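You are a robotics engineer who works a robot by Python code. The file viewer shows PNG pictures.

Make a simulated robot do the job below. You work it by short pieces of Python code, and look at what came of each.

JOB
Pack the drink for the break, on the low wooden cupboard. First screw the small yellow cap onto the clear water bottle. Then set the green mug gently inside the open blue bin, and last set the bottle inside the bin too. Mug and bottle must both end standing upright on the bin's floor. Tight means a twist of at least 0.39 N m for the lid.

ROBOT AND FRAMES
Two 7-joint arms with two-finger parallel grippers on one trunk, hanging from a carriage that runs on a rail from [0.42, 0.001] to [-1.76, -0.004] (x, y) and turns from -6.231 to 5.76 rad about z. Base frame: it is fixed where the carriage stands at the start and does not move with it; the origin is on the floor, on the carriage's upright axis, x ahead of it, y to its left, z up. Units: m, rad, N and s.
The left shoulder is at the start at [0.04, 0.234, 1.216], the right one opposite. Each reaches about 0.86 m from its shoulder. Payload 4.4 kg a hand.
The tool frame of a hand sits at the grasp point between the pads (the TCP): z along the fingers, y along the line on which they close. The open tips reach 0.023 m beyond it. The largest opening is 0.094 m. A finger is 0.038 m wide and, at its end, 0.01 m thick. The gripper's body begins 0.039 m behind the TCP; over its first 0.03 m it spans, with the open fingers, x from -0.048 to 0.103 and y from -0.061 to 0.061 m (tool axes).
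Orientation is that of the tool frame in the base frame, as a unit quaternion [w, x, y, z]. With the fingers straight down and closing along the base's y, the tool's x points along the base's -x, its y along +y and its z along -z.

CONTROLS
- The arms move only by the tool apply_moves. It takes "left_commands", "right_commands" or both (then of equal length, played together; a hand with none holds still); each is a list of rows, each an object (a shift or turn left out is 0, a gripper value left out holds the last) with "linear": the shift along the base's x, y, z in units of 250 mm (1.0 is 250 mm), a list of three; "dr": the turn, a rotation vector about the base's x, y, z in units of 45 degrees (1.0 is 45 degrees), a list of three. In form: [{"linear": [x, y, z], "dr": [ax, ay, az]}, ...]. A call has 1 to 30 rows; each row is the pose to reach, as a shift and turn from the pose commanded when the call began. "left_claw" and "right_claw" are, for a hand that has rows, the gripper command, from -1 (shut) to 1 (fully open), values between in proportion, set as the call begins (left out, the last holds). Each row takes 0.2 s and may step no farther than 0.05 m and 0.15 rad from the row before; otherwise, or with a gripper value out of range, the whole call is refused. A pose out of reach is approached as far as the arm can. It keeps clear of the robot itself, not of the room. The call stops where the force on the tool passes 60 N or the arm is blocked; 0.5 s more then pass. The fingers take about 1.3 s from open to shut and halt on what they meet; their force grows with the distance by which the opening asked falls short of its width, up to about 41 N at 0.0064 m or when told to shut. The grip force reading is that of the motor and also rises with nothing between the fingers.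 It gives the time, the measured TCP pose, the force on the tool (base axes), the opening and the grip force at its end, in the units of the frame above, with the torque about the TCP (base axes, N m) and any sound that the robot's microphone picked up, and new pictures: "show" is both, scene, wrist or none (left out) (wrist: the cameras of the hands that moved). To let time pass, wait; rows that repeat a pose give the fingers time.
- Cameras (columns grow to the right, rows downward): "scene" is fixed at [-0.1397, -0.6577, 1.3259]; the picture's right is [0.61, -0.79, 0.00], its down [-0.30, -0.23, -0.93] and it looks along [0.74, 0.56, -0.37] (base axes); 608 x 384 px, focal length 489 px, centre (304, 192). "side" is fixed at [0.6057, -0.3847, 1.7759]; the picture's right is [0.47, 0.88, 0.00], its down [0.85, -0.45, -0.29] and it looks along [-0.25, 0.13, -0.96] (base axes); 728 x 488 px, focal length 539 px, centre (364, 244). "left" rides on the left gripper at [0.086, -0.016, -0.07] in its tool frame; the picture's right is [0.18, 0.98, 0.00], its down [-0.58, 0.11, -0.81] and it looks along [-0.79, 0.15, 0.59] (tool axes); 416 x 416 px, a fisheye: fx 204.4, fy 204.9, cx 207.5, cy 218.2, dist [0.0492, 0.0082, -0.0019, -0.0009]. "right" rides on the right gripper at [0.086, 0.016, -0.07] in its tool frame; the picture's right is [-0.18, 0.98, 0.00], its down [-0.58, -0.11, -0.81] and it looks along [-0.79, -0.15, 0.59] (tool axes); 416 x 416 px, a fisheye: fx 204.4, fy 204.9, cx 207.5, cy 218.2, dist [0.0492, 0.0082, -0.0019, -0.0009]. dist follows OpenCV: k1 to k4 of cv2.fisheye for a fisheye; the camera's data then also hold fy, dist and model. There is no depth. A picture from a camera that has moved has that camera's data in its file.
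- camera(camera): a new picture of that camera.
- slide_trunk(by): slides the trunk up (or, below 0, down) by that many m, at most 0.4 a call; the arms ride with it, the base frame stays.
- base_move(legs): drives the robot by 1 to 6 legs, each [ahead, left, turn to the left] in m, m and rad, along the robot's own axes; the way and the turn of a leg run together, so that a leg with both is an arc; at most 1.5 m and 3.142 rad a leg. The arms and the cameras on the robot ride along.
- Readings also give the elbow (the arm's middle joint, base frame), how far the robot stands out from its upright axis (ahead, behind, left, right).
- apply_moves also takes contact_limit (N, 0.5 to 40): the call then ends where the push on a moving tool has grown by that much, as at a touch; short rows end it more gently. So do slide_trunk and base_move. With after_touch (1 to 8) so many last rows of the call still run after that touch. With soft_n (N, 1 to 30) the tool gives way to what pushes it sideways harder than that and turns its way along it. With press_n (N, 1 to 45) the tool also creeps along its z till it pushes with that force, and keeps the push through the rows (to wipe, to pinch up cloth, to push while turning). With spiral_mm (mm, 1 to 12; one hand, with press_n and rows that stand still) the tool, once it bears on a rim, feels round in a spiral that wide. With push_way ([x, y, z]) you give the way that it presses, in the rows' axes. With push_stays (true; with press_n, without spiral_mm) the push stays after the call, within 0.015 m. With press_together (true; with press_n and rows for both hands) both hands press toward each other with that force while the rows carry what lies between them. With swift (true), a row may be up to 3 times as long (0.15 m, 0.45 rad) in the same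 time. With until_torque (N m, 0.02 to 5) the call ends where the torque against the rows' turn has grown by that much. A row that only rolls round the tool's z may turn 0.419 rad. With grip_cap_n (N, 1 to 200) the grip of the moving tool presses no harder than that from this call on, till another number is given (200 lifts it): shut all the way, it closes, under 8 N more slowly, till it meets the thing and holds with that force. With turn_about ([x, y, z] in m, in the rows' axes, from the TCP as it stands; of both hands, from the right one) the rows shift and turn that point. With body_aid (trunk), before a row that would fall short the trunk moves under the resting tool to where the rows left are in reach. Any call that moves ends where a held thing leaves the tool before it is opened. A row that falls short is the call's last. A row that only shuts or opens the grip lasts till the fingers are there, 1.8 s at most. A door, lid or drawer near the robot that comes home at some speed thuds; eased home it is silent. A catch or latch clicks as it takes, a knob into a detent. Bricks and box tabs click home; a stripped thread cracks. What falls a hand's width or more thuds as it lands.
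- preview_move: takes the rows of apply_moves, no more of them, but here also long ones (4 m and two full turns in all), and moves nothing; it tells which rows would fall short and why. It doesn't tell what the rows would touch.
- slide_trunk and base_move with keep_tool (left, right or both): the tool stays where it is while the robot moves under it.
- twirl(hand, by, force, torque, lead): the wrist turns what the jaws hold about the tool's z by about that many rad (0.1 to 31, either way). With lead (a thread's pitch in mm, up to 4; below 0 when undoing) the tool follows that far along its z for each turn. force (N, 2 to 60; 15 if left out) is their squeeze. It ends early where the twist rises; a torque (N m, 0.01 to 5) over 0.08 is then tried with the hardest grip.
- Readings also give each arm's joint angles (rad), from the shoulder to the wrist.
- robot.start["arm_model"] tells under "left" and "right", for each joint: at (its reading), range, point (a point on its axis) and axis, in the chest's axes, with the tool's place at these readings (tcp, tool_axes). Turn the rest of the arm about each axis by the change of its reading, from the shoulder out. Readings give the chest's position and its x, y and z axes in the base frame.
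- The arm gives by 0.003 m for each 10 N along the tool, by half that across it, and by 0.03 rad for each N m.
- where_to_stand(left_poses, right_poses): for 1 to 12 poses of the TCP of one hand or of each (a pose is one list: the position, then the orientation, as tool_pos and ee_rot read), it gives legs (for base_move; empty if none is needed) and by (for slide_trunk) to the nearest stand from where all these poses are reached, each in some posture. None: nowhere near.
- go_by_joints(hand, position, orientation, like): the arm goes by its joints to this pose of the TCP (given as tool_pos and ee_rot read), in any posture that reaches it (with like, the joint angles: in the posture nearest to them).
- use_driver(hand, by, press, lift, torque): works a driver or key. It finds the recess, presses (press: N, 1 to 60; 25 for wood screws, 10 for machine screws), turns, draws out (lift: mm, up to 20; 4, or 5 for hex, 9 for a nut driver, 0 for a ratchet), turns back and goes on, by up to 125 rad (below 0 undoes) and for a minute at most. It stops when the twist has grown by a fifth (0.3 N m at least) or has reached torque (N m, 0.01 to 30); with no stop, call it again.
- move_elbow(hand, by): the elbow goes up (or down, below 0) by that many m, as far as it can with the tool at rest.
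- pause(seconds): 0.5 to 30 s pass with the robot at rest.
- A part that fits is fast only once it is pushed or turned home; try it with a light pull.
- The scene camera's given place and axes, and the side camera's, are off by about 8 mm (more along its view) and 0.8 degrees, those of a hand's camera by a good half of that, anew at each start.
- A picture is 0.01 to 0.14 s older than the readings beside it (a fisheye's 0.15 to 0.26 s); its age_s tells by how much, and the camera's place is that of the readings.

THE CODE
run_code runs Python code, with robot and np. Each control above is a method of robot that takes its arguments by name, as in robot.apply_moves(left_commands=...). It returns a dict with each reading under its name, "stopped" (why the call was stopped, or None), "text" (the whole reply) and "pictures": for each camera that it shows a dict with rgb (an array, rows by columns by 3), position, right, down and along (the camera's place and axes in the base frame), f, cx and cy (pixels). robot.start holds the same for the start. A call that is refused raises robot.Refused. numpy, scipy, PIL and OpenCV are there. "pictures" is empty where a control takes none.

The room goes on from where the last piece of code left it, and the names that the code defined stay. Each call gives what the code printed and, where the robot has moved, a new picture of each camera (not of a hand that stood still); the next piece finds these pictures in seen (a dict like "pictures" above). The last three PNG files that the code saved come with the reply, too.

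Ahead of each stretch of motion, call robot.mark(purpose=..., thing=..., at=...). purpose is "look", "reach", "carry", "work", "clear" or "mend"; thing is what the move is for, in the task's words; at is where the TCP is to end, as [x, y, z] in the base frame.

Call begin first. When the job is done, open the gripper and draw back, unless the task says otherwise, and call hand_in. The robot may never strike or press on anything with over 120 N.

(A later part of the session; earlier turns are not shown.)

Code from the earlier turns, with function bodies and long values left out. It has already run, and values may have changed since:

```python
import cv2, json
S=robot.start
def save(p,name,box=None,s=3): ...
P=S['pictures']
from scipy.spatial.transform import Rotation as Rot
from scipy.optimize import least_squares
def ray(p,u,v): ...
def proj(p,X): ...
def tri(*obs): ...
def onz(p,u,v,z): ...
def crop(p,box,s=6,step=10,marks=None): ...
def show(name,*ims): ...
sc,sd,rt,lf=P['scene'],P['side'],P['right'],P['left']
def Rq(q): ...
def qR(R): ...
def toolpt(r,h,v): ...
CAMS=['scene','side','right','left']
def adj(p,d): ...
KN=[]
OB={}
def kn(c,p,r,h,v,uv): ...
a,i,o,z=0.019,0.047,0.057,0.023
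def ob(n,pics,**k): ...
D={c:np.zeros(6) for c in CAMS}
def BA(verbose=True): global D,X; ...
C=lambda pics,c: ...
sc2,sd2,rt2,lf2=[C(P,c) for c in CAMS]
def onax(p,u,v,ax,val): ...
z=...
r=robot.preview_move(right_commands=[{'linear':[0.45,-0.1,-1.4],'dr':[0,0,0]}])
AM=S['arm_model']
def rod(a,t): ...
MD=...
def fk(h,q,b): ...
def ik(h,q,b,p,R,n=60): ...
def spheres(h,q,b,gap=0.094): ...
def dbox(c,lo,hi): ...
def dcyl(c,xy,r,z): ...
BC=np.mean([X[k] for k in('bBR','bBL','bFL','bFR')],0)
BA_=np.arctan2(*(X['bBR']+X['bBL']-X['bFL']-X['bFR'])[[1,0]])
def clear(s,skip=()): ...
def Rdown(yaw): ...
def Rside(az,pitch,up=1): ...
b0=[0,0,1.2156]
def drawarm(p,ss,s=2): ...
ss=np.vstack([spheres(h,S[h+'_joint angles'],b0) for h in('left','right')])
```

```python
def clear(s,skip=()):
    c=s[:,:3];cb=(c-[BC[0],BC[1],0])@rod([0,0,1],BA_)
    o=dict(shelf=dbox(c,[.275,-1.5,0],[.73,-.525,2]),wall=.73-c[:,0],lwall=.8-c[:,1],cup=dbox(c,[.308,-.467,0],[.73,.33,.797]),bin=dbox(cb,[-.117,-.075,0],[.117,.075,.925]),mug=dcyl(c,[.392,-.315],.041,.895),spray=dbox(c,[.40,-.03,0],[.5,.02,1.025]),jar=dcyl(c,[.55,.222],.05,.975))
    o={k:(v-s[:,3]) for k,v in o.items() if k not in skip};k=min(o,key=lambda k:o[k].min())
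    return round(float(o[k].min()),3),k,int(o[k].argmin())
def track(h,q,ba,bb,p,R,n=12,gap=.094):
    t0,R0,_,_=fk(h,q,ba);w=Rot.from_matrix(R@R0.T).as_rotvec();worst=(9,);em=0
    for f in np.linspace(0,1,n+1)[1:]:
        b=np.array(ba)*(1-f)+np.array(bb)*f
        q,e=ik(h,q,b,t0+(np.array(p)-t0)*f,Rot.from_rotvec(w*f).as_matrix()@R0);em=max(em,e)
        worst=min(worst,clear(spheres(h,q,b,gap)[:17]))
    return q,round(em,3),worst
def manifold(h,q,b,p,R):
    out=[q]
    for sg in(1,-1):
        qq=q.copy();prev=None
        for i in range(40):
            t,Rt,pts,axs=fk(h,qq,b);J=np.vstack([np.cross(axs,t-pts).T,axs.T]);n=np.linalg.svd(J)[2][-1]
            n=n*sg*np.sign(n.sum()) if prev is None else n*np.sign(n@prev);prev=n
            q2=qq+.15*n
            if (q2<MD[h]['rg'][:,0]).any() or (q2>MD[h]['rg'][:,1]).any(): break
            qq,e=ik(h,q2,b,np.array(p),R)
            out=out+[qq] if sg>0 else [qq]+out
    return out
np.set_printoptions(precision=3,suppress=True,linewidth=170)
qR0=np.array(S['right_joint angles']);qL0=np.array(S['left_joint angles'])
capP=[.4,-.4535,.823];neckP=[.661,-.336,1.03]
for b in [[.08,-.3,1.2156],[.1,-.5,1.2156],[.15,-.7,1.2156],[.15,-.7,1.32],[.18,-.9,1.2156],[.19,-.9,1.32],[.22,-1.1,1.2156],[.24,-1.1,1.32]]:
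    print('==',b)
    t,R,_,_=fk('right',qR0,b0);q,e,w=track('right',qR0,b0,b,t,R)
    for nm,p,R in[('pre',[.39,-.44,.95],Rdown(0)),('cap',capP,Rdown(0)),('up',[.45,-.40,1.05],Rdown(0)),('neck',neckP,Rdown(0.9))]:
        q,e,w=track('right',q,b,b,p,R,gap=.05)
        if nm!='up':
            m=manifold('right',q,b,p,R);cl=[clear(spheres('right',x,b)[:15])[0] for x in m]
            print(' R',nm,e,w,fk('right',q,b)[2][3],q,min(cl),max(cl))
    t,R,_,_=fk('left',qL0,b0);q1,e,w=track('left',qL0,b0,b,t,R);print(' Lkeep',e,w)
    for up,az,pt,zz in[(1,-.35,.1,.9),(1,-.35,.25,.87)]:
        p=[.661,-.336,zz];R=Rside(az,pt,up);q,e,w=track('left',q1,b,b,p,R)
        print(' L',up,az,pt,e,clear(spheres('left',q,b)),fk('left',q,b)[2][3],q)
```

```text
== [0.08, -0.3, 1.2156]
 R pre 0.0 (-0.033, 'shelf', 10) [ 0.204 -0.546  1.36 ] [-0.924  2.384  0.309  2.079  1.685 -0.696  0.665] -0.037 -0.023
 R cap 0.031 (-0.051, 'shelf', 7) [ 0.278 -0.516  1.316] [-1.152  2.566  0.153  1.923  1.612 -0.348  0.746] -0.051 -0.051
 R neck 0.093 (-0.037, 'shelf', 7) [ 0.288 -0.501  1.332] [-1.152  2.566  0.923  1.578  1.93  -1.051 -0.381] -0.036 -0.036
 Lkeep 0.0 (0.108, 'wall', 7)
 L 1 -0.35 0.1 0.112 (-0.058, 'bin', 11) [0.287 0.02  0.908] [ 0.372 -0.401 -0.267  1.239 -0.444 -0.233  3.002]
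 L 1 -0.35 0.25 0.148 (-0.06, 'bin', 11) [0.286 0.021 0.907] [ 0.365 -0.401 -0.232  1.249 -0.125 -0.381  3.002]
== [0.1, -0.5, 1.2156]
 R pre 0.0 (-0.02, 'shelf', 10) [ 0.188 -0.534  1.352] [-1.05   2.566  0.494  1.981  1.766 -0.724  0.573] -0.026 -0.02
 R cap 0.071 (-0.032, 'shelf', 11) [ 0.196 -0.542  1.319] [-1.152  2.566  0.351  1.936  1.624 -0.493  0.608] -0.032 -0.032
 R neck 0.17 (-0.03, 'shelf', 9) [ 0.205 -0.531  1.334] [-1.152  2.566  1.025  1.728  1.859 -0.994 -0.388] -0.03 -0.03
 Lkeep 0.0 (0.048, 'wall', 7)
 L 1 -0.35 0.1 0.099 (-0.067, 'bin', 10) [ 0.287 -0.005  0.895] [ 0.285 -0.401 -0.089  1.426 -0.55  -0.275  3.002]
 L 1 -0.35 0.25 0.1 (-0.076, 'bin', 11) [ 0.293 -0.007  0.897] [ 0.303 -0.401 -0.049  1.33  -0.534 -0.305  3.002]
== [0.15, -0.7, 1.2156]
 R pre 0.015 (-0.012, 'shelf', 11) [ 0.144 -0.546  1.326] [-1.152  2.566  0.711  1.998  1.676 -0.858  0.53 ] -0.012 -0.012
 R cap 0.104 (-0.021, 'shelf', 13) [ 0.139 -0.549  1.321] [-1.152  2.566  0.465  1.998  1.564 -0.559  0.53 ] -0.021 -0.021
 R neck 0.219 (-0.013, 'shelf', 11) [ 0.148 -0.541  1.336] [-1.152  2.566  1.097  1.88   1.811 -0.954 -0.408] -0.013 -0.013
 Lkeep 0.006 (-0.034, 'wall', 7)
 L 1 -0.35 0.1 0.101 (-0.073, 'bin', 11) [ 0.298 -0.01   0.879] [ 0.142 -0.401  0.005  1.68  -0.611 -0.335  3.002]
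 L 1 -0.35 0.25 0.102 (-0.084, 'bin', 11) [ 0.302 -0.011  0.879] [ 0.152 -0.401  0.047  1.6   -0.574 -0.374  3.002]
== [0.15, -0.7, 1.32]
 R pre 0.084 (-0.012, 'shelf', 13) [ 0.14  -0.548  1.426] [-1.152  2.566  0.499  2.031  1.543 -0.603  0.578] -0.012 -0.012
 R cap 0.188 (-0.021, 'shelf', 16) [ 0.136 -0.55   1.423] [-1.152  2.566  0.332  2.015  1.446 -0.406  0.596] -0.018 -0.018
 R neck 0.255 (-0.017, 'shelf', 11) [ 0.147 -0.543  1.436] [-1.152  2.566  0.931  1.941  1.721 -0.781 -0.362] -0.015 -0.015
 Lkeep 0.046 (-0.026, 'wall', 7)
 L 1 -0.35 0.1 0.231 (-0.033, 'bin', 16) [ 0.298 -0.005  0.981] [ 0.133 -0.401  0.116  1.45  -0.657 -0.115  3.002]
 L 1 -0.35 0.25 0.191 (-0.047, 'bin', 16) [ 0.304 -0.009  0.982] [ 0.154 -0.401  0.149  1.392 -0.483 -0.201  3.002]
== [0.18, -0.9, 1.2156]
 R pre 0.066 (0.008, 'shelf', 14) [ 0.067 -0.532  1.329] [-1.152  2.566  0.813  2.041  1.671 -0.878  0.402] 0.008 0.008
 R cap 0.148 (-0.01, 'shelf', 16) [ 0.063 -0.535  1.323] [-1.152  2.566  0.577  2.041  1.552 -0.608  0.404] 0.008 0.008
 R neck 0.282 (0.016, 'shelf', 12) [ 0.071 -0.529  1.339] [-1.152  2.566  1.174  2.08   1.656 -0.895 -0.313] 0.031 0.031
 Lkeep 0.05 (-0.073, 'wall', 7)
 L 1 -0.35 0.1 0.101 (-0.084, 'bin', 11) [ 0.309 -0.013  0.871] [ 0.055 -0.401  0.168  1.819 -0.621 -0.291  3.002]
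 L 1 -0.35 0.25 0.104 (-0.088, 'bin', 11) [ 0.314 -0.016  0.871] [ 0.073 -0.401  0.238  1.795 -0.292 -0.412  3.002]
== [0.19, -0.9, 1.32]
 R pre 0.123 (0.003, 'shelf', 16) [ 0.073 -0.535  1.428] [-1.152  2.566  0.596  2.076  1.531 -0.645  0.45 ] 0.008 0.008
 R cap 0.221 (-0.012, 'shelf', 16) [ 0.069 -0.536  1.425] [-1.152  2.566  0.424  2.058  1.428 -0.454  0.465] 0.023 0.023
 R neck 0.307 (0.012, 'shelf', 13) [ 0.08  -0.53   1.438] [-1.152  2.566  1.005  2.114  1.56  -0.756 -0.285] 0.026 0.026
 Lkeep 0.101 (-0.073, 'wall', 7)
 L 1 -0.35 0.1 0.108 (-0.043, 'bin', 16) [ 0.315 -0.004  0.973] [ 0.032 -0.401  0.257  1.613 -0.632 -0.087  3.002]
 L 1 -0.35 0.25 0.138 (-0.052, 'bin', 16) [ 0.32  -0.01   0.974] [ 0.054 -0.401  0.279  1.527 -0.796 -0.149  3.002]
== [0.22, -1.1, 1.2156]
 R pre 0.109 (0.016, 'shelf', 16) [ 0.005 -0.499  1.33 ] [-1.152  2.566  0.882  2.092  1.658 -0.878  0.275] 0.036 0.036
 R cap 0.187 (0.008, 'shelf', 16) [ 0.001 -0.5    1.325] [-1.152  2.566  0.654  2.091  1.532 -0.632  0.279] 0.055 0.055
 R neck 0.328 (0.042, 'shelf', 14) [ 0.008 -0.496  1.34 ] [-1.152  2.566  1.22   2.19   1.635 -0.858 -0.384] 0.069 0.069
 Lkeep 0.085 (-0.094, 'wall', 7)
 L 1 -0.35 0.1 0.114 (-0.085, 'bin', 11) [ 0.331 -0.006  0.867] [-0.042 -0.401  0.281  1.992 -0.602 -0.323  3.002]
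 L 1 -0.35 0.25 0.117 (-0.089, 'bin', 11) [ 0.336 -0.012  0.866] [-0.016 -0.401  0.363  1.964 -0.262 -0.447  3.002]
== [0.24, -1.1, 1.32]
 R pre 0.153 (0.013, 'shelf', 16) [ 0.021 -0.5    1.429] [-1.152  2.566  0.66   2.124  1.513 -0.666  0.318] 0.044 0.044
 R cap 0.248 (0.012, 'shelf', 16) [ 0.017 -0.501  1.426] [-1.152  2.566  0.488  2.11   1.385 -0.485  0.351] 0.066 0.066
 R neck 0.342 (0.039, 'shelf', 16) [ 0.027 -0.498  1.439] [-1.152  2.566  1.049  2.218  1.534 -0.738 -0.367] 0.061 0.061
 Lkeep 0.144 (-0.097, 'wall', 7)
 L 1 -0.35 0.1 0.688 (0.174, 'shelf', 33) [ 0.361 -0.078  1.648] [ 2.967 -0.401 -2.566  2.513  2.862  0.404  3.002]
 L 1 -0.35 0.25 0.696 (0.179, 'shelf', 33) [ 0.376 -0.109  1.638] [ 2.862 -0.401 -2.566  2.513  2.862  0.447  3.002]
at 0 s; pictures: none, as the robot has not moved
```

```python
rng=np.random.default_rng(0)
def allik(h,b,p,R,n=50):
    rg=MD[h]['rg'];out=[]
    for i in range(n):
        q,e=ik(h,rng.uniform(rg[:,0],rg[:,1])*.8,b,np.array(p),R,50)
        if e<1e-3 and all(np.abs(q-x).max()>.25 for x in out): out.append(q)
    return sorted(out,key=lambda q:q[0])
def marg(h,q): rg=MD[h]['rg'];return round(float(min((q-rg[:,0]).min(),(rg[:,1]-q).min())),2)
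def lst(h,b,p,R,gap=.094,n=50,skip=()):
    for q in allik(h,b,p,R,n):
        s=spheres(h,q,b,gap);print('   ',q,fk(h,q,b)[2][3],clear(s[:15],skip),clear(s[15:22],skip),marg(h,q))
import time;t0=time.time()
for b in [b0,[.12,-.5,1.2156]]:
    print('==',b)
    print(' cap');lst('right',b,capP,Rdown(0),.05)
    print(' neck');lst('right',b,neckP,Rdown(0),.04)
print('Lside');lst('left',b,[.661,-.336,.9],Rside(-.35,.1,1))
print('Lside down');lst('left',b,[.655,-.333,.91],Rside(-.5,.42,-1))
print(time.time()-t0)
```

```text
== [0, 0, 1.2156]
 cap
    [ 0.027  0.667  0.067  1.821  0.691 -1.834  0.107] [ 0.079 -0.468  0.924] (0.021, 'shelf', 12) (0.014, 'shelf', 4) 0.17
    [ 0.075  0.988 -0.268  1.821  0.966 -1.563  0.355] [ 0.086 -0.542  1.005] (-0.012, 'shelf', 12) (0.014, 'shelf', 4) 0.44
    [ 0.075  0.425  0.268  1.821  0.423 -1.982 -0.145] [ 0.095 -0.396  0.881] (0.041, 'shelf', 14) (0.014, 'shelf', 4) 0.02
    [ 0.075  0.422  0.27   1.821 -2.721  1.983  2.994] [ 0.096 -0.395  0.881] (0.041, 'shelf', 14) (0.014, 'shelf', 4) 0.01
    [ 0.285  1.186 -0.658  1.82  -2.026  1.347 -2.66 ] [ 0.108 -0.574  1.071] (-0.028, 'shelf', 12) (0.014, 'shelf', 4) 0.34
    [ 0.403 -0.12   0.824  1.82  -0.408 -1.988 -0.935] [ 0.206 -0.212  0.879] (0.014, 'mug', 12) (0.014, 'shelf', 4) 0.02
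    [ 0.597  1.275 -1.077  1.821  1.198 -1.206  0.546] [ 0.128 -0.585  1.112] (-0.033, 'shelf', 12) (0.014, 'shelf', 4) 0.69
    [ 0.71  -0.306  1.217  1.82  -0.78  -1.762 -1.282] [ 0.287 -0.149  0.945] (-0.013, 'bin', 9) (0.014, 'shelf', 4) 0.1
    [ 0.942 -0.354  1.499  1.821  2.178  1.566  1.695] [ 0.334 -0.134  1.004] (0.02, 'bin', 7) (0.013, 'shelf', 4) 0.05
    [ 0.952  1.303 -1.512  1.821  1.257 -1.097  0.589] [ 0.146 -0.587  1.142] (-0.034, 'shelf', 12) (0.014, 'shelf', 4) 0.69
    [ 1.191 -0.335  1.8    1.821  2.019  1.336  1.56 ] [ 0.375 -0.14   1.074] (0.063, 'spray', 7) (0.014, 'shelf', 4) 0.07
    [ 1.39   1.277 -2.046  1.821  1.325 -0.963  0.634] [ 0.17  -0.585  1.177] (-0.045, 'shelf', 11) (0.014, 'shelf', 4) 0.52
    [ 1.649 -0.072  2.385  1.821 -1.422 -0.77  -1.778] [ 0.416 -0.229  1.222] (0.076, 'shelf', 14) (0.014, 'shelf', 4) 0.18
    [1.769 0.081 2.564 1.821 1.6   0.549 1.331] [ 0.41  -0.282  1.263] (0.065, 'shelf', 14) (0.014, 'shelf', 4) 0.0
    [ 1.77   1.157 -2.566  1.82  -1.718  0.766 -2.457] [ 0.208 -0.57   1.223] (-0.046, 'shelf', 10) (0.014, 'shelf', 4) 0.0
    [ 1.77   1.157 -2.566  1.821  1.423 -0.766  0.685] [ 0.208 -0.57   1.223] (-0.046, 'shelf', 10) (0.014, 'shelf', 4) 0.0
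 neck
    [ 1.122 -0.142  0.631  1.102 -0.696 -2.007 -0.528] [ 0.387 -0.199  1.076] (0.084, 'wall', 14) (0.014, 'wall', 6) 0.0
    [ 1.142  0.519 -0.693  1.102  0.907 -1.922  0.293] [ 0.355 -0.403  1.098] (0.062, 'shelf', 7) (0.014, 'wall', 6) 0.09
    [ 1.215 -0.239  0.888  1.102 -0.964 -1.894 -0.639] [ 0.393 -0.169  1.105] (0.083, 'wall', 14) (0.014, 'wall', 6) 0.11
    [ 1.331 -0.307  1.153  1.102 -1.206 -1.762 -0.711] [ 0.398 -0.148  1.141] (0.082, 'wall', 14) (0.014, 'wall', 6) 0.09
    [ 1.344  0.643 -1.182  1.103  1.293 -1.708  0.405] [ 0.352 -0.436  1.156] (0.029, 'shelf', 7) (0.014, 'wall', 6) 0.3
    [ 1.351 -0.315  1.196  1.103  1.899  1.74   2.422] [ 0.399 -0.146  1.147] (0.082, 'wall', 14) (0.014, 'wall', 6) 0.09
    [ 1.514 -0.348  1.533  1.102 -1.515 -1.563 -0.753] [ 0.402 -0.136  1.196] (0.081, 'wall', 14) (0.014, 'wall', 6) 0.05
    [ 1.614  0.668 -1.735  1.102 -1.478  1.463 -2.715] [ 0.353 -0.442  1.224] (0.023, 'shelf', 7) (0.014, 'wall', 6) 0.29
    [ 1.67   0.657 -1.851  1.102  1.742 -1.412  0.42 ] [ 0.354 -0.439  1.238] (0.026, 'shelf', 7) (0.014, 'wall', 6) 0.6
    [ 1.958 -0.123  2.555  1.102 -2.455 -1.051 -0.524] [ 0.396 -0.206  1.333] (0.083, 'wall', 14) (0.014, 'wall', 6) 0.01
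    [ 1.959  0.476 -2.56   1.102  2.319 -1.101  0.259] [ 0.365 -0.391  1.32 ] (0.074, 'shelf', 7) (0.014, 'wall', 6) 0.01
    [ 1.961 -0.118  2.565  1.103  0.676  1.047  2.622] [ 0.396 -0.207  1.334] (0.083, 'wall', 14) (0.014, 'wall', 6) 0.0
    [ 1.961  0.474 -2.566  1.102 -0.817  1.098 -2.885] [ 0.365 -0.39   1.321] (0.075, 'shelf', 7) (0.014, 'wall', 6) 0.0
== [0.12, -0.5, 1.2156]
 cap
    [ 0.28   0.361 -0.262  1.811 -2.693  1.97   2.996] [ 0.094 -0.395  0.884] (0.041, 'shelf', 14) (0.014, 'shelf', 4) 0.01
    [ 0.316  0.459 -0.372  1.811  0.566 -1.913 -0.036] [ 0.085 -0.425  0.901] (0.034, 'shelf', 14) (0.014, 'shelf', 4) 0.09
    [ 0.33  -0.325  0.41   1.811 -0.456 -1.967 -1.001] [ 0.221 -0.199  0.885] (0.011, 'mug', 12) (0.014, 'shelf', 4) 0.04
    [ 0.368 -0.397  0.497  1.812  2.594  1.923  2.055] [ 0.239 -0.183  0.898] (0.01, 'mug', 11) (0.014, 'shelf', 4) 0.0
    [ 0.432  0.642 -0.626  1.811  0.775 -1.766  0.156] [ 0.077 -0.482  0.944] (0.015, 'shelf', 12) (0.014, 'shelf', 4) 0.24
    [ 0.571  0.758 -0.86   1.811 -2.234  1.633 -2.867] [ 0.079 -0.518  0.984] (-0.001, 'shelf', 12) (0.014, 'shelf', 4) 0.14
    [ 0.613  0.782 -0.925  1.811  0.938 -1.598  0.302] [ 0.081 -0.526  0.995] (-0.004, 'shelf', 12) (0.014, 'shelf', 4) 0.41
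    [ 0.834  0.862 -1.244  1.811 -2.081  1.436 -2.736] [ 0.095 -0.555  1.044] (-0.018, 'shelf', 12) (0.014, 'shelf', 4) 0.27
    [ 1.032  0.886 -1.517  1.812  1.145 -1.304  0.474] [ 0.11  -0.57   1.083] (-0.026, 'shelf', 12) (0.014, 'shelf', 4) 0.7
    [ 1.072  0.887 -1.571  1.811 -1.981  1.278 -2.656] [ 0.114 -0.572  1.091] (-0.028, 'shelf', 12) (0.014, 'shelf', 4) 0.35
    [ 1.429  0.827 -2.065  1.812  1.301 -1.021  0.585] [ 0.156 -0.579  1.162] (-0.037, 'shelf', 11) (0.014, 'shelf', 4) 0.5
    [ 1.694  0.661 -2.483  1.811  1.448 -0.736  0.658] [ 0.21  -0.561  1.229] (-0.048, 'shelf', 10) (0.014, 'shelf', 4) 0.08
 neck
    [ 1.303  0.14  -1.119  1.109  1.139 -1.803  0.357] [ 0.351 -0.421  1.13 ] (0.044, 'shelf', 7) (0.014, 'wall', 6) 0.2
    [ 1.457  0.187 -1.428  1.109 -1.725  1.629 -2.732] [ 0.35  -0.437  1.178] (0.028, 'shelf', 7) (0.014, 'wall', 6) 0.27
    [ 1.476  0.189 -1.464  1.11   1.448 -1.609  0.413] [ 0.35  -0.438  1.184] (0.027, 'shelf', 7) (0.014, 'wall', 6) 0.4
    [ 1.617  0.185 -1.738  1.109  1.683 -1.45   0.414] [ 0.352 -0.438  1.228] (0.027, 'shelf', 7) (0.014, 'wall', 6) 0.56
    [ 1.811  0.112 -2.134  1.109 -1.093  1.225 -2.798] [ 0.359 -0.415  1.289] (0.05, 'shelf', 7) (0.014, 'wall', 6) 0.2
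    [ 1.88   0.06  -2.292  1.109  2.215 -1.142  0.288] [ 0.362 -0.398  1.31 ] (0.067, 'shelf', 7) (0.014, 'wall', 6) 0.27
    [ 1.916  0.026 -2.38   1.11  -0.827  1.099 -2.894] [ 0.365 -0.387  1.321] (0.078, 'shelf', 7) (0.014, 'wall', 6) 0.11
Lside
    [ 0.375 -0.313 -0.454  1.247  1.806  0.715  1.219] [ 0.342 -0.001  0.898] (-0.071, 'bin', 10) (-0.001, 'bin', 0) 0.09
    [ 0.541 -0.097 -0.841  1.247 -1.041 -1.003 -1.77 ] [0.422 0.034 0.909] (-0.071, 'spray', 8) (-0.004, 'bin', 0) 0.3
    [ 0.562 -0.079 -0.881  1.247  2.13   1.029  1.39 ] [0.43  0.036 0.912] (-0.069, 'spray', 8) (-0.005, 'bin', 0) 0.32
    [ 0.783  0.041 -1.269  1.247 -0.731 -1.25  -1.548] [0.499 0.044 0.956] (-0.054, 'spray', 8) (-0.006, 'bin', 0) 0.44
    [ 0.875  0.063 -1.42   1.247  2.522  1.317  1.681] [0.52  0.04  0.979] (-0.039, 'bin', 14) (-0.006, 'bin', 0) 0.34
    [ 1.013  0.068 -1.641  1.247 -0.45  -1.398 -1.322] [0.544 0.029 1.015] (-0.031, 'bin', 14) (-0.005, 'bin', 0) 0.47
    [ 1.275 -0.01  -2.074  1.247 -0.092 -1.482 -1.02 ] [ 0.563 -0.01   1.092] (-0.013, 'bin', 14) (0.0, 'bin', 0) 0.39
    [ 1.486 -0.19  -2.485  1.248 -2.862  1.452  2.439] [ 0.541 -0.065  1.16 ] (0.005, 'bin', 14) (0.007, 'bin', 0) 0.0
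Lside down
    [ 0.345 -0.401 -0.296  1.432  2.432  0.805 -2.681] [ 0.319 -0.018  0.905] (-0.057, 'bin', 9) (0.009, 'bin', 0) 0.0
    [ 0.371 -0.334 -0.38   1.432 -0.683 -0.858  0.545] [ 0.339 -0.005  0.9  ] (-0.057, 'bin', 9) (0.008, 'bin', 0) 0.07
    [ 0.597 -0.016 -0.852  1.432 -0.47  -1.104  0.992] [0.453 0.051 0.918] (-0.066, 'spray', 9) (0.007, 'bin', 0) 0.39
    [ 0.794  0.109 -1.164  1.432 -0.305 -1.205  1.26 ] [0.516 0.065 0.961] (-0.034, 'spray', 9) (0.011, 'bin', 0) 0.51
    [ 0.8    0.111 -1.172  1.432  2.841  1.206 -1.875] [0.517 0.065 0.963] (-0.033, 'spray', 9) (0.011, 'bin', 0) 0.02
    [ 1.006  0.163 -1.474  1.433 -0.135 -1.259  1.516] [0.561 0.06  1.018] (0.002, 'spray', 9) (0.016, 'bin', 0) 0.56
    [ 1.631 -0.098 -2.435  1.432 -2.728  1.144 -0.801] [ 0.566 -0.042  1.214] (0.059, 'bin', 14) (0.017, 'bin', 1) 0.13
2.55743670463562
at 0 s; pictures: none, as the robot has not moved
```

```python
def sidepose(az,pt,z,short=.01,c=(.661,-.336)): return np.array([c[0]-short*np.cos(az),c[1]-short*np.sin(az),z]),Rside(az,pt,-1)
for b in [[.08,-.7,1.2156],[.1,-.8,1.2156]]:
    print('==',b,fk('left',qL0,b)[0],fk('right',qR0,b)[0])
    q=qL0
    for nm,p,R in[('cap',capP,Rdown(-.7)),('neck',neckP,Rdown(1.4)),('neck-',neckP,Rdown(-1.6)),('neckup',[.661,-.336,1.165],Rdown(-.7)),('mug',[.392,-.315,.885],Rdown(-.9)),('mugup',[.392,-.29,1.03],Rdown(-.9)),('mugbinup',[.40,-.13,1.03],Rdown(-.7)),('mugbin',[.40,-.13,.89],Rdown(-.7)),('botbinup',[.515,-.135,1.165],Rdown(-.7)),('botbin',[.515,-.135,1.02],Rdown(-.7))]:
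        q,e,w=track('left',q,b,b,p,R)
        al=allik('left',b,p,R,30);cl=[clear(spheres('left',x,b)[:15]) for x in al]
        print(nm,e,w,q,fk('left',q,b)[2][3],min(cl) if cl else None,max(cl) if cl else None)
    print('hold');lst('right',b,*sidepose(.15,.35,.905))
print(min(clear(spheres('right',qR0,[0,a,1.2156])) for a in np.linspace(0,-.7,50)))
```

```text
== [0.08, -0.7, 1.2156] [ 0.399 -0.315  1.213] [ 0.028 -0.509  1.19 ]
cap 0.0 (0.019, 'shelf', 16) [ 1.115 -0.206 -1.525  0.85   1.139 -1.384  1.086] [ 0.44  -0.137  1.058] (-0.0, 'bin', 7) (0.088, 'shelf', 14)
neck 0.0 (0.016, 'wall', 16) [ 1.322  0.271 -1.131  1.086  1.179 -1.774  2.82 ] [ 0.584 -0.023  1.138] (0.012, 'spray', 7) (0.051, 'wall', 14)
neck- 0.0 (0.016, 'wall', 16) [ 1.423  0.305 -1.345  1.086  1.361 -1.663 -0.144] [ 0.593 -0.017  1.169] (0.016, 'spray', 6) (0.051, 'wall', 14)
neckup 0.0 (0.016, 'wall', 16) [ 1.598  0.267 -1.243  1.023  1.415 -1.87   0.737] [ 0.589 -0.03   1.236] (0.041, 'wall', 14) (0.048, 'wall', 14)
mug 0.0 (-0.009, 'spray', 6) [ 1.112  0.206 -1.496  1.682  1.122 -1.596  1.253] [ 0.548 -0.028  1.052] (-0.077, 'spray', 7) (0.147, 'bin', 14)
mugup 0.0 (-0.004, 'spray', 6) [ 1.29   0.249 -1.328  1.889  1.359 -1.814  1.381] [ 0.576 -0.029  1.12 ] (0.003, 'spray', 6) (0.017, 'spray', 6)
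mugbinup 0.0 (0.052, 'spray', 6) [ 1.201  0.602 -1.267  2.397  1.424 -1.85   1.728] [0.617 0.099 1.107] (0.038, 'spray', 10) (0.179, 'wall', 7)
mugbin 0.0 (-0.028, 'spray', 11) [ 0.971  0.639 -1.478  2.269  1.029 -1.664  1.581] [0.592 0.134 1.038] (-0.071, 'spray', 12) (0.072, 'spray', 14)
botbinup 0.0 (-0.009, 'spray', 11) [ 1.463  0.737 -1.086  2.117  1.722 -1.963  1.391] [0.637 0.14  1.198] (0.034, 'wall', 7) (0.159, 'wall', 7)
botbin 0.0 (0.034, 'wall', 7) [ 1.204  0.789 -1.236  2.167  1.395 -1.769  1.317] [0.626 0.167 1.123] (0.033, 'wall', 7) (0.094, 'wall', 7)
hold
    [ 0.521 -0.4   -0.08   1.175 -2.585  0.81   2.22 ] [ 0.207 -0.219  0.933] (0.007, 'mug', 12) (0.022, 'cup', 5) 0.0
    [ 0.521 -0.401 -0.079  1.175  0.556 -0.811 -0.922] [ 0.207 -0.219  0.933] (0.007, 'mug', 12) (0.022, 'cup', 5) 0.0
    [ 0.566 -0.218 -0.379  1.175  0.661 -0.687 -0.663] [ 0.187 -0.276  0.925] (0.003, 'mug', 12) (0.022, 'cup', 5) 0.18
    [ 0.609 -0.131 -0.532  1.175 -2.441  0.617  2.62 ] [ 0.18  -0.306  0.928] (0.005, 'mug', 12) (0.022, 'cup', 5) 0.27
    [ 0.783  0.059 -0.956  1.176  0.71  -0.423 -0.068] [ 0.174 -0.381  0.962] (0.022, 'mug', 13) (0.022, 'cup', 5) 0.46
    [ 0.861  0.105 -1.112  1.175 -2.484  0.357 -3.002] [ 0.177 -0.403  0.981] (0.03, 'mug', 13) (0.022, 'cup', 5) 0.0
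    [ 0.94   0.137 -1.262  1.175  0.556 -0.302  0.387] [ 0.182 -0.42   1.002] (0.037, 'mug', 14) (0.022, 'cup', 5) 0.54
    [ 1.02   0.156 -1.408  1.175  0.395 -0.258  0.687] [ 0.188 -0.433  1.024] (0.042, 'mug', 14) (0.022, 'cup', 5) 0.56
    [ 1.051  0.16  -1.465  1.175 -2.828  0.246 -2.32 ] [ 0.191 -0.438  1.032] (0.045, 'mug', 14) (0.022, 'cup', 5) 0.03
    [ 1.106  0.163 -1.564  1.176  0.15  -0.232  1.078] [ 0.197 -0.444  1.048] (0.048, 'shelf', 8) (0.022, 'cup', 5) 0.56
    [ 1.177  0.159 -1.691  1.176 -0.084 -0.229  1.43 ] [ 0.205 -0.449  1.068] (0.041, 'shelf', 8) (0.022, 'cup', 5) 0.56
    [ 1.239  0.148 -1.804  1.175 -0.28  -0.242  1.731] [ 0.213 -0.451  1.087] (0.036, 'shelf', 8) (0.022, 'cup', 5) 0.55
    [ 1.255  0.144 -1.832  1.175  2.819  0.247 -1.341] [ 0.215 -0.451  1.091] (0.035, 'shelf', 7) (0.022, 'cup', 5) 0.04
    [ 1.342  0.113 -1.995  1.175  2.614  0.291 -0.98 ] [ 0.228 -0.449  1.118] (0.029, 'shelf', 7) (0.022, 'cup', 5) 0.25
    [ 1.452  0.048 -2.217  1.175 -0.678 -0.375  2.532] [ 0.247 -0.438  1.152] (0.031, 'shelf', 7) (0.022, 'cup', 5) 0.35
    [ 1.454  0.046 -2.22   1.175  2.462  0.377 -0.605] [ 0.248 -0.438  1.153] (0.031, 'shelf', 7) (0.022, 'cup', 5) 0.35
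== [0.1, -0.8, 1.2156] [ 0.386 -0.346  1.213] [-0.002 -0.502  1.19 ]
cap 0.0 (0.019, 'shelf', 16) [ 1.103 -0.073 -1.512  1.032  1.12  -1.413  1.228] [ 0.485 -0.145  1.05 ] (-0.029, 'bin', 7) (0.08, 'shelf', 14)
neck 0.0 (0.014, 'spray', 6) [ 1.259  0.427 -1.079  1.299  1.19  -1.824  2.952] [ 0.626 -0.019  1.122] (0.03, 'wall', 7) (0.042, 'wall', 14)
neck- 0.0 (0.016, 'wall', 16) [ 1.385  0.472 -1.312  1.299  1.364 -1.691 -0.006] [ 0.638 -0.011  1.159] (0.029, 'spray', 6) (0.036, 'wall', 14)
neckup 0.0 (0.016, 'wall', 16) [ 1.559  0.433 -1.204  1.245  1.44  -1.91   0.887] [ 0.635 -0.027  1.223] (0.032, 'wall', 14) (0.048, 'wall', 14)
mug 0.0 (-0.001, 'spray', 6) [ 1.084  0.288 -1.477  1.784  1.104 -1.617  1.363] [ 0.578 -0.046  1.046] (-0.081, 'spray', 6) (0.153, 'bin', 14)
mugup 0.0 (0.004, 'spray', 6) [ 1.263  0.321 -1.304  1.989  1.364 -1.836  1.5  ] [ 0.604 -0.054  1.113] (0.013, 'spray', 6) (0.05, 'wall', 7)
mugbinup 0.0 (0.023, 'wall', 7) [ 1.169  0.649 -1.245  2.496  1.434 -1.867  1.875] [0.647 0.064 1.101] (0.018, 'wall', 7) (0.04, 'wall', 7)
mugbin 0.0 (-0.028, 'spray', 12) [ 0.923  0.697 -1.472  2.359  0.991 -1.683  1.704] [0.623 0.108 1.033] (-0.065, 'spray', 12) (-0.002, 'spray', 12)
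botbinup 0.0 (-0.009, 'spray', 12) [ 1.442  0.835 -1.041  2.237  1.78  -1.964  1.52 ] [0.671 0.121 1.196] (-0.002, 'wall', 7) (0.12, 'wall', 7)
botbin 0.0 (-0.001, 'wall', 7) [ 1.16   0.892 -1.2    2.29   1.406 -1.769  1.434] [0.66  0.152 1.123] (-0.001, 'wall', 7) (0.056, 'wall', 7)
hold
    [ 0.511 -0.401 -0.214  1.155 -2.537  0.794  2.247] [ 0.204 -0.225  0.932] (0.006, 'mug', 12) (0.022, 'cup', 5) 0.0
    [ 0.54  -0.31  -0.365  1.156  0.664 -0.73  -0.767] [ 0.193 -0.253  0.928] (0.004, 'mug', 11) (0.022, 'cup', 5) 0.09
    [ 0.642 -0.137 -0.681  1.155 -2.381  0.58   2.657] [ 0.178 -0.315  0.935] (0.008, 'mug', 12) (0.022, 'cup', 5) 0.26
    [ 0.718 -0.059 -0.858  1.156  0.784 -0.493 -0.309] [ 0.174 -0.347  0.948] (0.015, 'mug', 12) (0.022, 'cup', 5) 0.34
    [ 0.901  0.049 -1.219  1.155 -2.43   0.324 -3.002] [ 0.177 -0.4    0.991] (0.033, 'mug', 13) (0.022, 'cup', 5) 0.0
    [ 0.936  0.061 -1.284  1.156  0.666 -0.297  0.25 ] [ 0.179 -0.408  1.   ] (0.036, 'mug', 14) (0.022, 'cup', 5) 0.46
    [ 1.044  0.081 -1.477  1.156  0.443 -0.229  0.662] [ 0.188 -0.426  1.029] (0.043, 'mug', 14) (0.022, 'cup', 5) 0.48
    [ 1.072  0.083 -1.527  1.155 -2.781  0.216 -2.349] [ 0.19  -0.429  1.037] (0.045, 'mug', 14) (0.022, 'cup', 5) 0.08
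    [ 1.103  0.084 -1.582  1.156  0.251 -0.206  0.955] [ 0.193 -0.433  1.046] (0.047, 'mug', 14) (0.022, 'cup', 5) 0.49
    [ 1.154  0.081 -1.672  1.156  0.049 -0.198  1.245] [ 0.199 -0.437  1.061] (0.05, 'mug', 14) (0.022, 'cup', 5) 0.48
    [ 1.253  0.062 -1.849  1.155  2.803  0.214 -1.338] [ 0.211 -0.441  1.09 ] (0.045, 'shelf', 8) (0.022, 'cup', 5) 0.06
    [ 1.254  0.062 -1.85   1.156 -0.343 -0.215  1.809] [ 0.212 -0.441  1.09 ] (0.045, 'shelf', 8) (0.022, 'cup', 5) 0.46
(0.022, 'shelf', 32)
at 0 s; pictures: none, as the robot has not moved
```

```python
def ik3(h,q,b,p,R,q3):
    rg=MD[h]['rg'];old=rg[2].copy();q=np.array(q,float);q[2]=q3;rg[2]=[q3,q3]
    try: return ik(h,q,b,np.array(p),R,40)
    finally: rg[2]=old
qLn=np.array([1.3,.27,-1.3,1.2,1.3,-1.6,1.]);qRn=np.array([1.1,.2,-1.5,1.2,1.0,-.8,.3])
keys=[('left','cap',capP,Rdown(-.7)),('left','neck',neckP,Rdown(-.5)),('left','bb',[.515,-.135,1.02],Rdown(-.7)),('left','bbu',[.515,-.135,1.165],Rdown(-.7)),('right','hold',*sidepose(-.1,.4,.903,.011)),('right','pre',[.56,-.33,.98],Rside(-.1,.5,-1)),('right','mug',[.392,-.315,.885],Rdown(-.6)),('right','mugu',[.42,-.32,1.0],Rdown(-.6))]
res=[]
for x in(.04,.07,.1,.13):
  for a in(-.6,-.7,-.8,-.9):
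    for z in(1.2156,1.25,1.29,1.33):
        b=[x,a,z];w=(9,);mq4=9
        for h,nm,p,R in keys:
            for q3 in(-1.0,-1.45,-1.9):
                q,e=ik3(h,qLn if h=='left' else qRn,b,p,R,q3)
                if e>2e-3:
                    if q3==-1.45: w=(-9,nm);break
                    continue
                w=min(w,clear(spheres(h,q,b)[:14])+(nm,q3));mq4=min(mq4,q[3])
            if w[0]==-9: break
        res.append((w,b,round(mq4,2)))
for r in sorted(res,reverse=True)[:14]: print(r)
```

```text
((0.053, 'wall', 13, 'neck', -1.9), [0.04, -0.8, 1.29], np.float64(0.47))
((0.039, 'shelf', 9, 'mugu', -1.9), [0.04, -0.7, 1.29], np.float64(0.26))
((0.039, 'shelf', 9, 'mugu', -1.9), [0.04, -0.7, 1.25], np.float64(0.62))
((0.03, 'wall', 7, 'bb', -1.9), [0.07, -0.8, 1.33], np.float64(0.48))
((0.029, 'wall', 7, 'bb', -1.9), [0.07, -0.8, 1.29], np.float64(0.74))
((0.024, 'shelf', 9, 'mugu', -1.9), [0.07, -0.7, 1.29], np.float64(0.47))
((0.024, 'shelf', 9, 'mugu', -1.9), [0.07, -0.7, 1.25], np.float64(0.71))
((0.023, 'shelf', 9, 'mugu', -1.9), [0.04, -0.6, 1.2156], np.float64(0.51))
((0.021, 'spray', 6, 'cap', -1.0), [0.04, -0.7, 1.2156], np.float64(0.76))
((0.02, 'spray', 6, 'cap', -1.0), [0.04, -0.8, 1.25], np.float64(0.72))
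((0.017, 'wall', 7, 'bb', -1.9), [0.07, -0.9, 1.29], np.float64(0.59))
((0.011, 'shelf', 9, 'mugu', -1.9), [0.1, -0.7, 1.29], np.float64(0.57))
((0.011, 'shelf', 9, 'mugu', -1.9), [0.1, -0.7, 1.25], np.float64(0.77))
((0.009, 'spray', 6, 'cap', -1.0), [0.07, -0.8, 1.25], np.float64(0.89))
at 0 s; pictures: none, as the robot has not moved
```

```python
print('wood foot',onz(sd2,175,47,0),onz(sd2,203,37,0),onz(sd2,135,5,.3),proj(sd2,[-.14,-.658,0]),proj(sd2,[-.14,-.658,.7]))
B=[.06,-.8,1.2756]
def selfclear(qa,qb,b,ga=.094,gb=.094):
    A=spheres('left',qa,b,ga);Bb=spheres('right',qb,b,gb)
    return round(float((np.linalg.norm(A[:,None,:3]-Bb[None,:,:3],axis=2)-A[:,None,3]-Bb[None,:,3]).min()),3)
def jpath(h,qa,qb,b,qo,v=True):
    for f in np.linspace(0,1,9):
        q=qa+(qb-qa)*f;t,R,p,_=fk(h,q,b)
        print('  ',t,'z',R[:,2],'elb',p[3],clear(spheres(h,q,b)),selfclear(qo,q,b) if h=='right' else selfclear(q,qo,b))
for p,R,q3 in[([.22,-.40,1.06],Rside(.1,.7,-1),-1.1),([.30,-.38,1.04],Rside(0,.7,-1),-1.1),([.58,-.33,1.0],Rside(-.1,.55,-1),-1.3)]:
    q,e=ik3('right',[.8,.5,q3,2,.3,-.8,.3],B,p,R,q3);print(q,e,marg('right',q))
    jpath('right',qR0,q,B,qL0)
```

```text
wood foot [-0.907 -0.417  0.   ] [-0.898 -0.304  0.   ] [-0.864 -0.468  0.3  ] [193.747 242.715] [ 97.28  151.496]
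[ 0.784  1.112 -1.1    2.437  0.83  -0.836  0.447] 9.877496504138288e-06 0.08
   [-0.042 -0.502  1.25 ] z [-0.001  0.    -1.   ] elb [-0.341 -0.382  1.469] (0.265, 'shelf', 16) 0.285
   [-0.034 -0.517  1.211] z [ 0.084 -0.032 -0.996] elb [-0.352 -0.405  1.424] (0.258, 'shelf', 26) 0.285
   [-0.016 -0.526  1.172] z [ 0.174 -0.057 -0.983] elb [-0.355 -0.427  1.379] (0.241, 'shelf', 26) 0.285
   [ 0.012 -0.527  1.137] z [ 0.268 -0.073 -0.961] elb [-0.349 -0.448  1.334] (0.216, 'shelf', 26) 0.277
   [ 0.047 -0.519  1.107] z [ 0.368 -0.079 -0.926] elb [-0.336 -0.467  1.29 ] (0.187, 'shelf', 26) 0.259
   [ 0.088 -0.503  1.083] z [ 0.472 -0.069 -0.879] elb [-0.314 -0.485  1.249] (0.159, 'shelf', 26) 0.238
   [ 0.133 -0.478  1.067] z [ 0.576 -0.042 -0.816] elb [-0.286 -0.5    1.212] (0.126, 'shelf', 32) 0.21
   [ 0.178 -0.443  1.06 ] z [ 0.675  0.006 -0.738] elb [-0.251 -0.512  1.179] (0.077, 'shelf', 32) 0.174
   [ 0.22 -0.4   1.06] z [ 0.761  0.076 -0.644] elb [-0.211 -0.521  1.151] (0.072, 'shelf', 32) 0.142
[ 0.772  0.803 -1.1    2.307  0.623 -1.046  0.587] 1.7518131897064977e-05 0.21
   [-0.042 -0.502  1.25 ] z [-0.001  0.    -1.   ] elb [-0.341 -0.382  1.469] (0.265, 'shelf', 16) 0.285
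   [-0.033 -0.523  1.205] z [ 0.082 -0.028 -0.996] elb [-0.352 -0.413  1.412] (0.256, 'shelf', 26) 0.285
   [-0.01  -0.536  1.16 ] z [ 0.166 -0.052 -0.985] elb [-0.35  -0.441  1.354] (0.233, 'shelf', 26) 0.285
   [ 0.025 -0.539  1.117] z [ 0.255 -0.071 -0.964] elb [-0.337 -0.466  1.297] (0.2, 'shelf', 26) 0.275
   [ 0.071 -0.531  1.081] z [ 0.349 -0.084 -0.933] elb [-0.311 -0.487  1.242] (0.158, 'shelf', 26) 0.254
   [ 0.126 -0.512  1.054] z [ 0.45  -0.087 -0.889] elb [-0.274 -0.503  1.192] (0.118, 'shelf', 26) 0.222
   [ 0.185 -0.48   1.037] z [ 0.556 -0.077 -0.828] elb [-0.228 -0.513  1.148] (0.078, 'shelf', 32) 0.18
   [ 0.245 -0.436  1.032] z [ 0.663 -0.049 -0.747] elb [-0.175 -0.517  1.112] (0.031, 'shelf', 32) 0.14
   [ 0.3  -0.38  1.04] z [ 0.765 -0.    -0.644] elb [-0.116 -0.514  1.085] (0.084, 'shelf', 32) 0.107
[ 0.981  0.103 -1.3    1.432  0.335 -0.808  0.752] 0.00012896553649805075 0.5
   [-0.042 -0.502  1.25 ] z [-0.001  0.    -1.   ] elb [-0.341 -0.382  1.469] (0.265, 'shelf', 16) 0.285
   [-0.022 -0.562  1.201] z [ 0.187 -0.046 -0.981] elb [-0.353 -0.428  1.383] (0.239, 'shelf', 26) 0.285
   [ 0.019 -0.608  1.141] z [ 0.327 -0.082 -0.941] elb [-0.336 -0.467  1.296] (0.198, 'shelf', 26) 0.285
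   [ 0.084 -0.632  1.077] z [ 0.43  -0.107 -0.896] elb [-0.291 -0.497  1.216] (0.133, 'shelf', 26) 0.285
   [ 0.172 -0.63   1.02 ] z [ 0.51  -0.124 -0.851] elb [-0.224 -0.515  1.148] (0.046, 'shelf', 26) 0.27
   [ 0.277 -0.599  0.979] z [ 0.583 -0.136 -0.801] elb [-0.139 -0.519  1.099] (-0.051, 'shelf', 26) 0.212
   [ 0.388 -0.537  0.962] z [ 0.661 -0.141 -0.737] elb [-0.046 -0.505  1.07 ] (-0.073, 'shelf', 32) 0.157
   [ 0.493 -0.446  0.97 ] z [ 0.752 -0.13  -0.647] elb [ 0.048 -0.474  1.063] (0.015, 'shelf', 32) 0.133
   [ 0.58 -0.33  1.  ] z [ 0.848 -0.085 -0.523] elb [ 0.134 -0.425  1.074] (0.049, 'mug', 20) 0.119
at 0 s; pictures: none, as the robot has not moved
```

```python
def brief(r,hs=('left','right')):
    global L
    L=r
    print('t',r.get('time_s'),'stopped',r['stopped'],'base',r.get('robot x, y, heading'),r.get('chest position'))
    for h in hs:
        if h+'_tool_pos' in r:
            R=Rq(r[h+'_ee_rot']).as_matrix()
            print(h,r[h+'_tool_pos'],'z',R[:,2],'yaw',round(float(np.arctan2(-R[0,1],R[1,1])),3),'F',r[h+'_force'],'T',r[h+'_torque'],'gap',r[h+'_finger_gap'],r[h+'_grip_force'],'q',r[h+'_joint angles'],'elb',r[h+'_elbow'],clear(spheres(h,r[h+'_joint angles'],base(r))[:17]))
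    ex=[l for l in r['text'].split('\n') if not l.startswith(('left_','right_','time_s','trunk travel','robot x','stands out','chest'))]
    if ex: print(ex)
def base(r): return [r['chest position'][0],r['robot x, y, heading'][2],r['chest position'][2]]
robot.mark(purpose='reach',thing='small yellow cap',at=[0.37,-0.345,1.272])
r=robot.slide_trunk(by=0.06);brief(r)
if not r['stopped']:
    r=robot.base_move(legs=[[0,0,-0.4],[0.06*np.cos(.6),0.06*np.sin(.6),-0.4]]);brief(r)
```

```text
t 1.3 stopped None base [0.0012, 0.0003, 0.001] [-0.0001, -0.0003, 1.2749]
left [0.4468, -0.0359, 1.2725] z [ 0.  0. -1.] yaw 0.002 F [0.2, -0.1, 0.5] T [-0.01, -0.01, -0.02] gap 0.0941 0.0 q [1.583, 0.138, -1.129, 1.686, 1.639, -2.011, 1.567] elb [0.4138, 0.2582, 1.2932] (0.23, 'wall', 16)
right [0.2884, -0.422, 1.2497] z [ 0.     0.002 -1.   ] yaw -0.0 F [0.4, 0.3, 0.0] T [-0.02, -0.02, 0.01] gap 0.094 0.1 q [0.386, 2.142, -0.26, 2.32, 2.082, -1.347, 0.504] elb [-0.0067, -0.5551, 1.4695] (0.046, 'shelf', 14)
t 4.4 stopped None base [0.0583, 0.0007, -0.793] [0.0599, 0.0001, 1.2755]
left [0.3501, -0.3425, 1.2723] z [-0.001 -0.002 -1.   ] yaw -0.786 F [0.0, -0.6, 0.3] T [0.01, 0.02, 0.03] gap 0.0941 0.0 q [1.583, 0.138, -1.129, 1.686, 1.639, -2.011, 1.566] elb [0.5389, -0.1106, 1.293] (0.128, 'shelf', 16)
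right [-0.0358, -0.5031, 1.2505] z [ 0.  0. -1.] yaw -0.786 F [-0.2, -0.3, 0.5] T [0.0, 0.0, 0.0] gap 0.094 0.1 q [0.386, 2.143, -0.26, 2.32, 2.084, -1.347, 0.503] elb [-0.3366, -0.383, 1.4693] (0.262, 'shelf', 16)
at 4 s; pictures: scene, right, left, side
```

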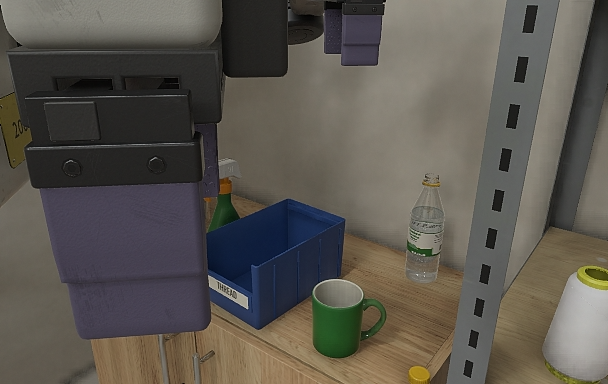

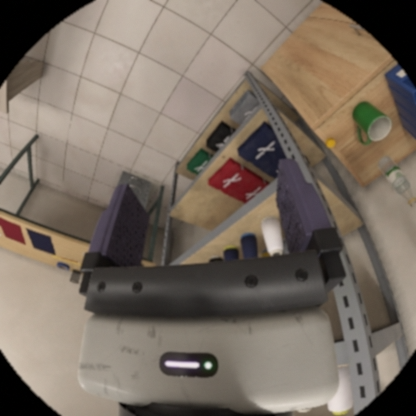

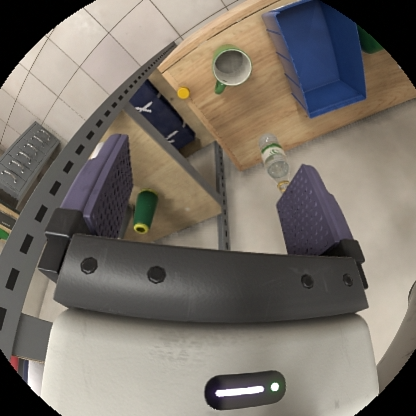

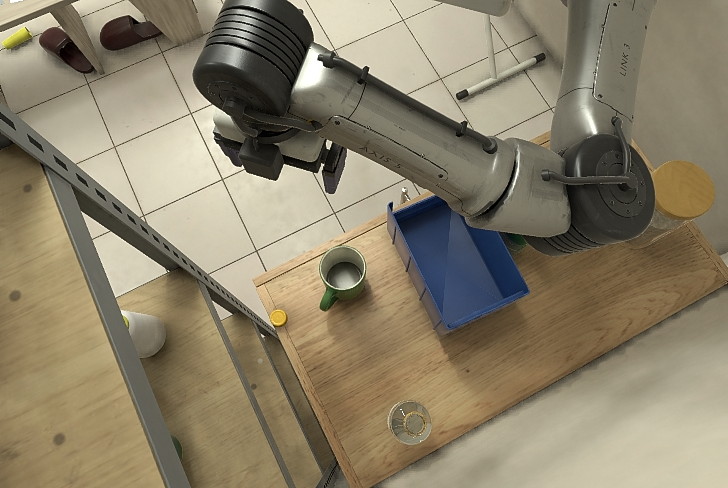

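```python
P1=dict(seen);S1=L
from scipy.interpolate import PchipInterpolator
from scipy.spatial.transform import Slerp
def pose(h,r=None):
    r=r or L;return np.array(r[h+'_tool_pos']),Rq(r[h+'_ee_rot']).as_matrix()
def claw(g): return float(np.clip(g/0.047-1,-1,1))
def plan(h,wps,step=.035,astep=.11,n=None):
    p0,R0=pose(h);ps=[p0]+[np.array(w[0],float) for w in wps];Rs=[R0]
    for w in wps: Rs.append(Rs[-1] if w[1] is None else w[1])
    RR=Rot.from_matrix(np.array(Rs))
    d=[max(np.linalg.norm(ps[i+1]-ps[i])/step,(RR[i+1]*RR[i].inv()).magnitude()/astep,1e-3) for i in range(len(wps))]
    s=np.r_[0,np.cumsum(d)];n=n or max(2,int(np.ceil(s[-1]*1.15)))
    u=np.linspace(0,1,n+1)[1:];u=0.55*u+0.45*(3*u**2-2*u**3);u=np.clip(u*s[-1],0,s[-1])
    pp=PchipInterpolator(s,np.array(ps))(u);rr=Slerp(s,RR)(u)
    rows=[{'linear':((pp[i]-p0)/.25).tolist(),'dr':((rr[i]*RR[0].inv()).as_rotvec()/(np.pi/4)).tolist()} for i in range(n)]
    return rows,pp,rr.as_matrix()
def sim(h,pl,gap=.094,skip=(),v=False):
    q=np.array(L[h+'_joint angles']);b=base(L);out=[];w=(9,);em=0
    for p,R in zip(pl[1],pl[2]):
        q,e=ik(h,q,b,p,R);c=clear(spheres(h,q,b,gap),skip);w=min(w,c);em=max(em,e);out.append(q)
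        if v: print('  ',p,q,c)
    print(h,len(out),'rows; worst',w,'err',round(em,4),'end q',q);return out
pl=plan('left',[([.395,-.447,.90],Rdown(-.786))]);sim('left',pl,.056)
pv=robot.preview_move(left_commands=pl[0]);print(pv['text'])
if 'every row' in pv['text']:
    robot.mark(purpose='reach',thing='small yellow cap',at=[.4,-.4535,.823])
    r=robot.apply_moves(left_commands=pl[0],left_claw=claw(.056));brief(r)
```

```text
left 13 rows; worst (0.025, 'shelf', 16) err 0.0 end q [ 1.132 -0.019 -1.488  1.058  1.143 -1.435  1.095]
every row is in reach
t 7.4 stopped None base [0.0585, 0.0007, -0.795] [0.0603, 0.0004, 1.2752]
left [0.3945, -0.445, 0.9009] z [-0.002  0.001 -1.   ] yaw -0.786 F [0.0, -0.2, -0.2] T [0.01, 0.01, -0.01] gap 0.0559 0.1 q [1.222, -0.023, -1.655, 1.059, 1.299, -1.34, 1.127] elb [0.4714, -0.1373, 1.146] (0.024, 'shelf', 16)
right [-0.0356, -0.5028, 1.2503] z [ 0.  0. -1.] yaw -0.789 F [0.2, -0.1, -0.1] T [-0.01, 0.0, 0.01] gap 0.094 0.1 q [0.386, 2.143, -0.258, 2.318, 2.084, -1.349, 0.503] elb [-0.3365, -0.3874, 1.4694] (0.262, 'shelf', 16)
["left joints allow a turn about the tool's z of: [4.014, -1.92]"]
at 7 s; pictures: scene, left, side
```

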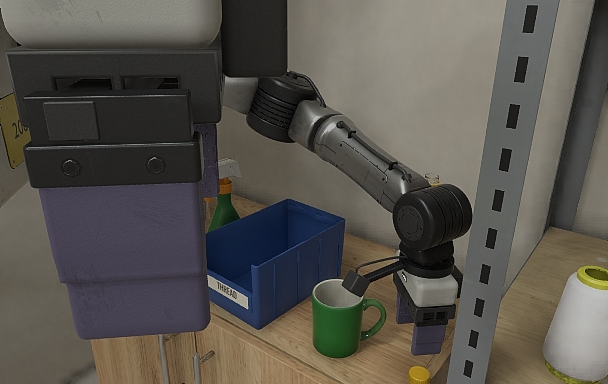

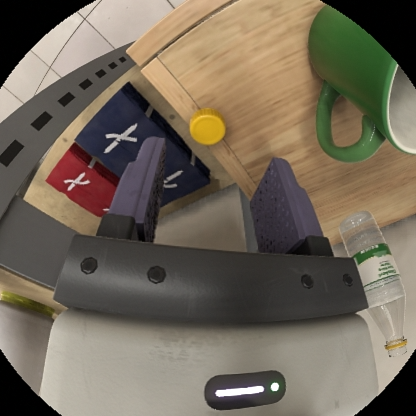

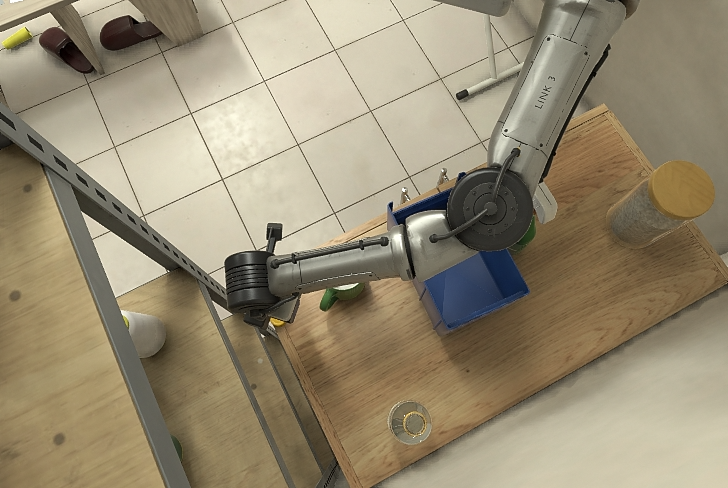

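```python
def snap(cs=CAMS,n=3):
    out={}
    for c in cs:
        ps=[robot.camera(camera=c)['pictures'][c] for i in range(n)]
        p=dict(ps[-1]);p['rgb']=np.mean([x['rgb'] for x in ps],0).round().astype(np.uint8);out[c]=p
    return out
P2=snap(['left','scene','side']);S2=L
def circ(c,r,z=None,n=36):
    t=np.linspace(0,2*np.pi,n,endpoint=False);return np.c_[c[0]+r*np.cos(t),c[1]+r*np.sin(t),np.full(n,c[2] if z is None else z)]
def tips(r,h):
    g=r[h+'_finger_gap']/2;return np.array([toolpt(r,h,(x,s*y,.023)) for x in(.019,-.019) for y in(g,g+.01) for s in(1,-1)])
mk=np.vstack([circ(X['cap'],.0157),circ(X['cap'],.0157,.797),circ(X['ring'],.0165),tips(L,'left'),X['cupFR'],circ(X['mug'],.04)])
show('a.png',crop(C(P2,'left'),(115,35,305,215),6,marks=mk),crop(C(P2,'left'),(330,200,416,375),6,marks=mk))
show('b.png',crop(C(P2,'scene'),(380,280,470,384),8,marks=mk),crop(C(P1,'left'),(150,35,310,200),6,marks=mk))
print(P2['left']['position'],seen['left']['position'],toolpt(L,'left',[.086,-.016,-.07]))
```

```text
[ 0.323 -0.396  0.97 ] [ 0.323 -0.396  0.97 ] [ 0.323 -0.396  0.971]
at 7 s; pictures: a.png, b.png
```

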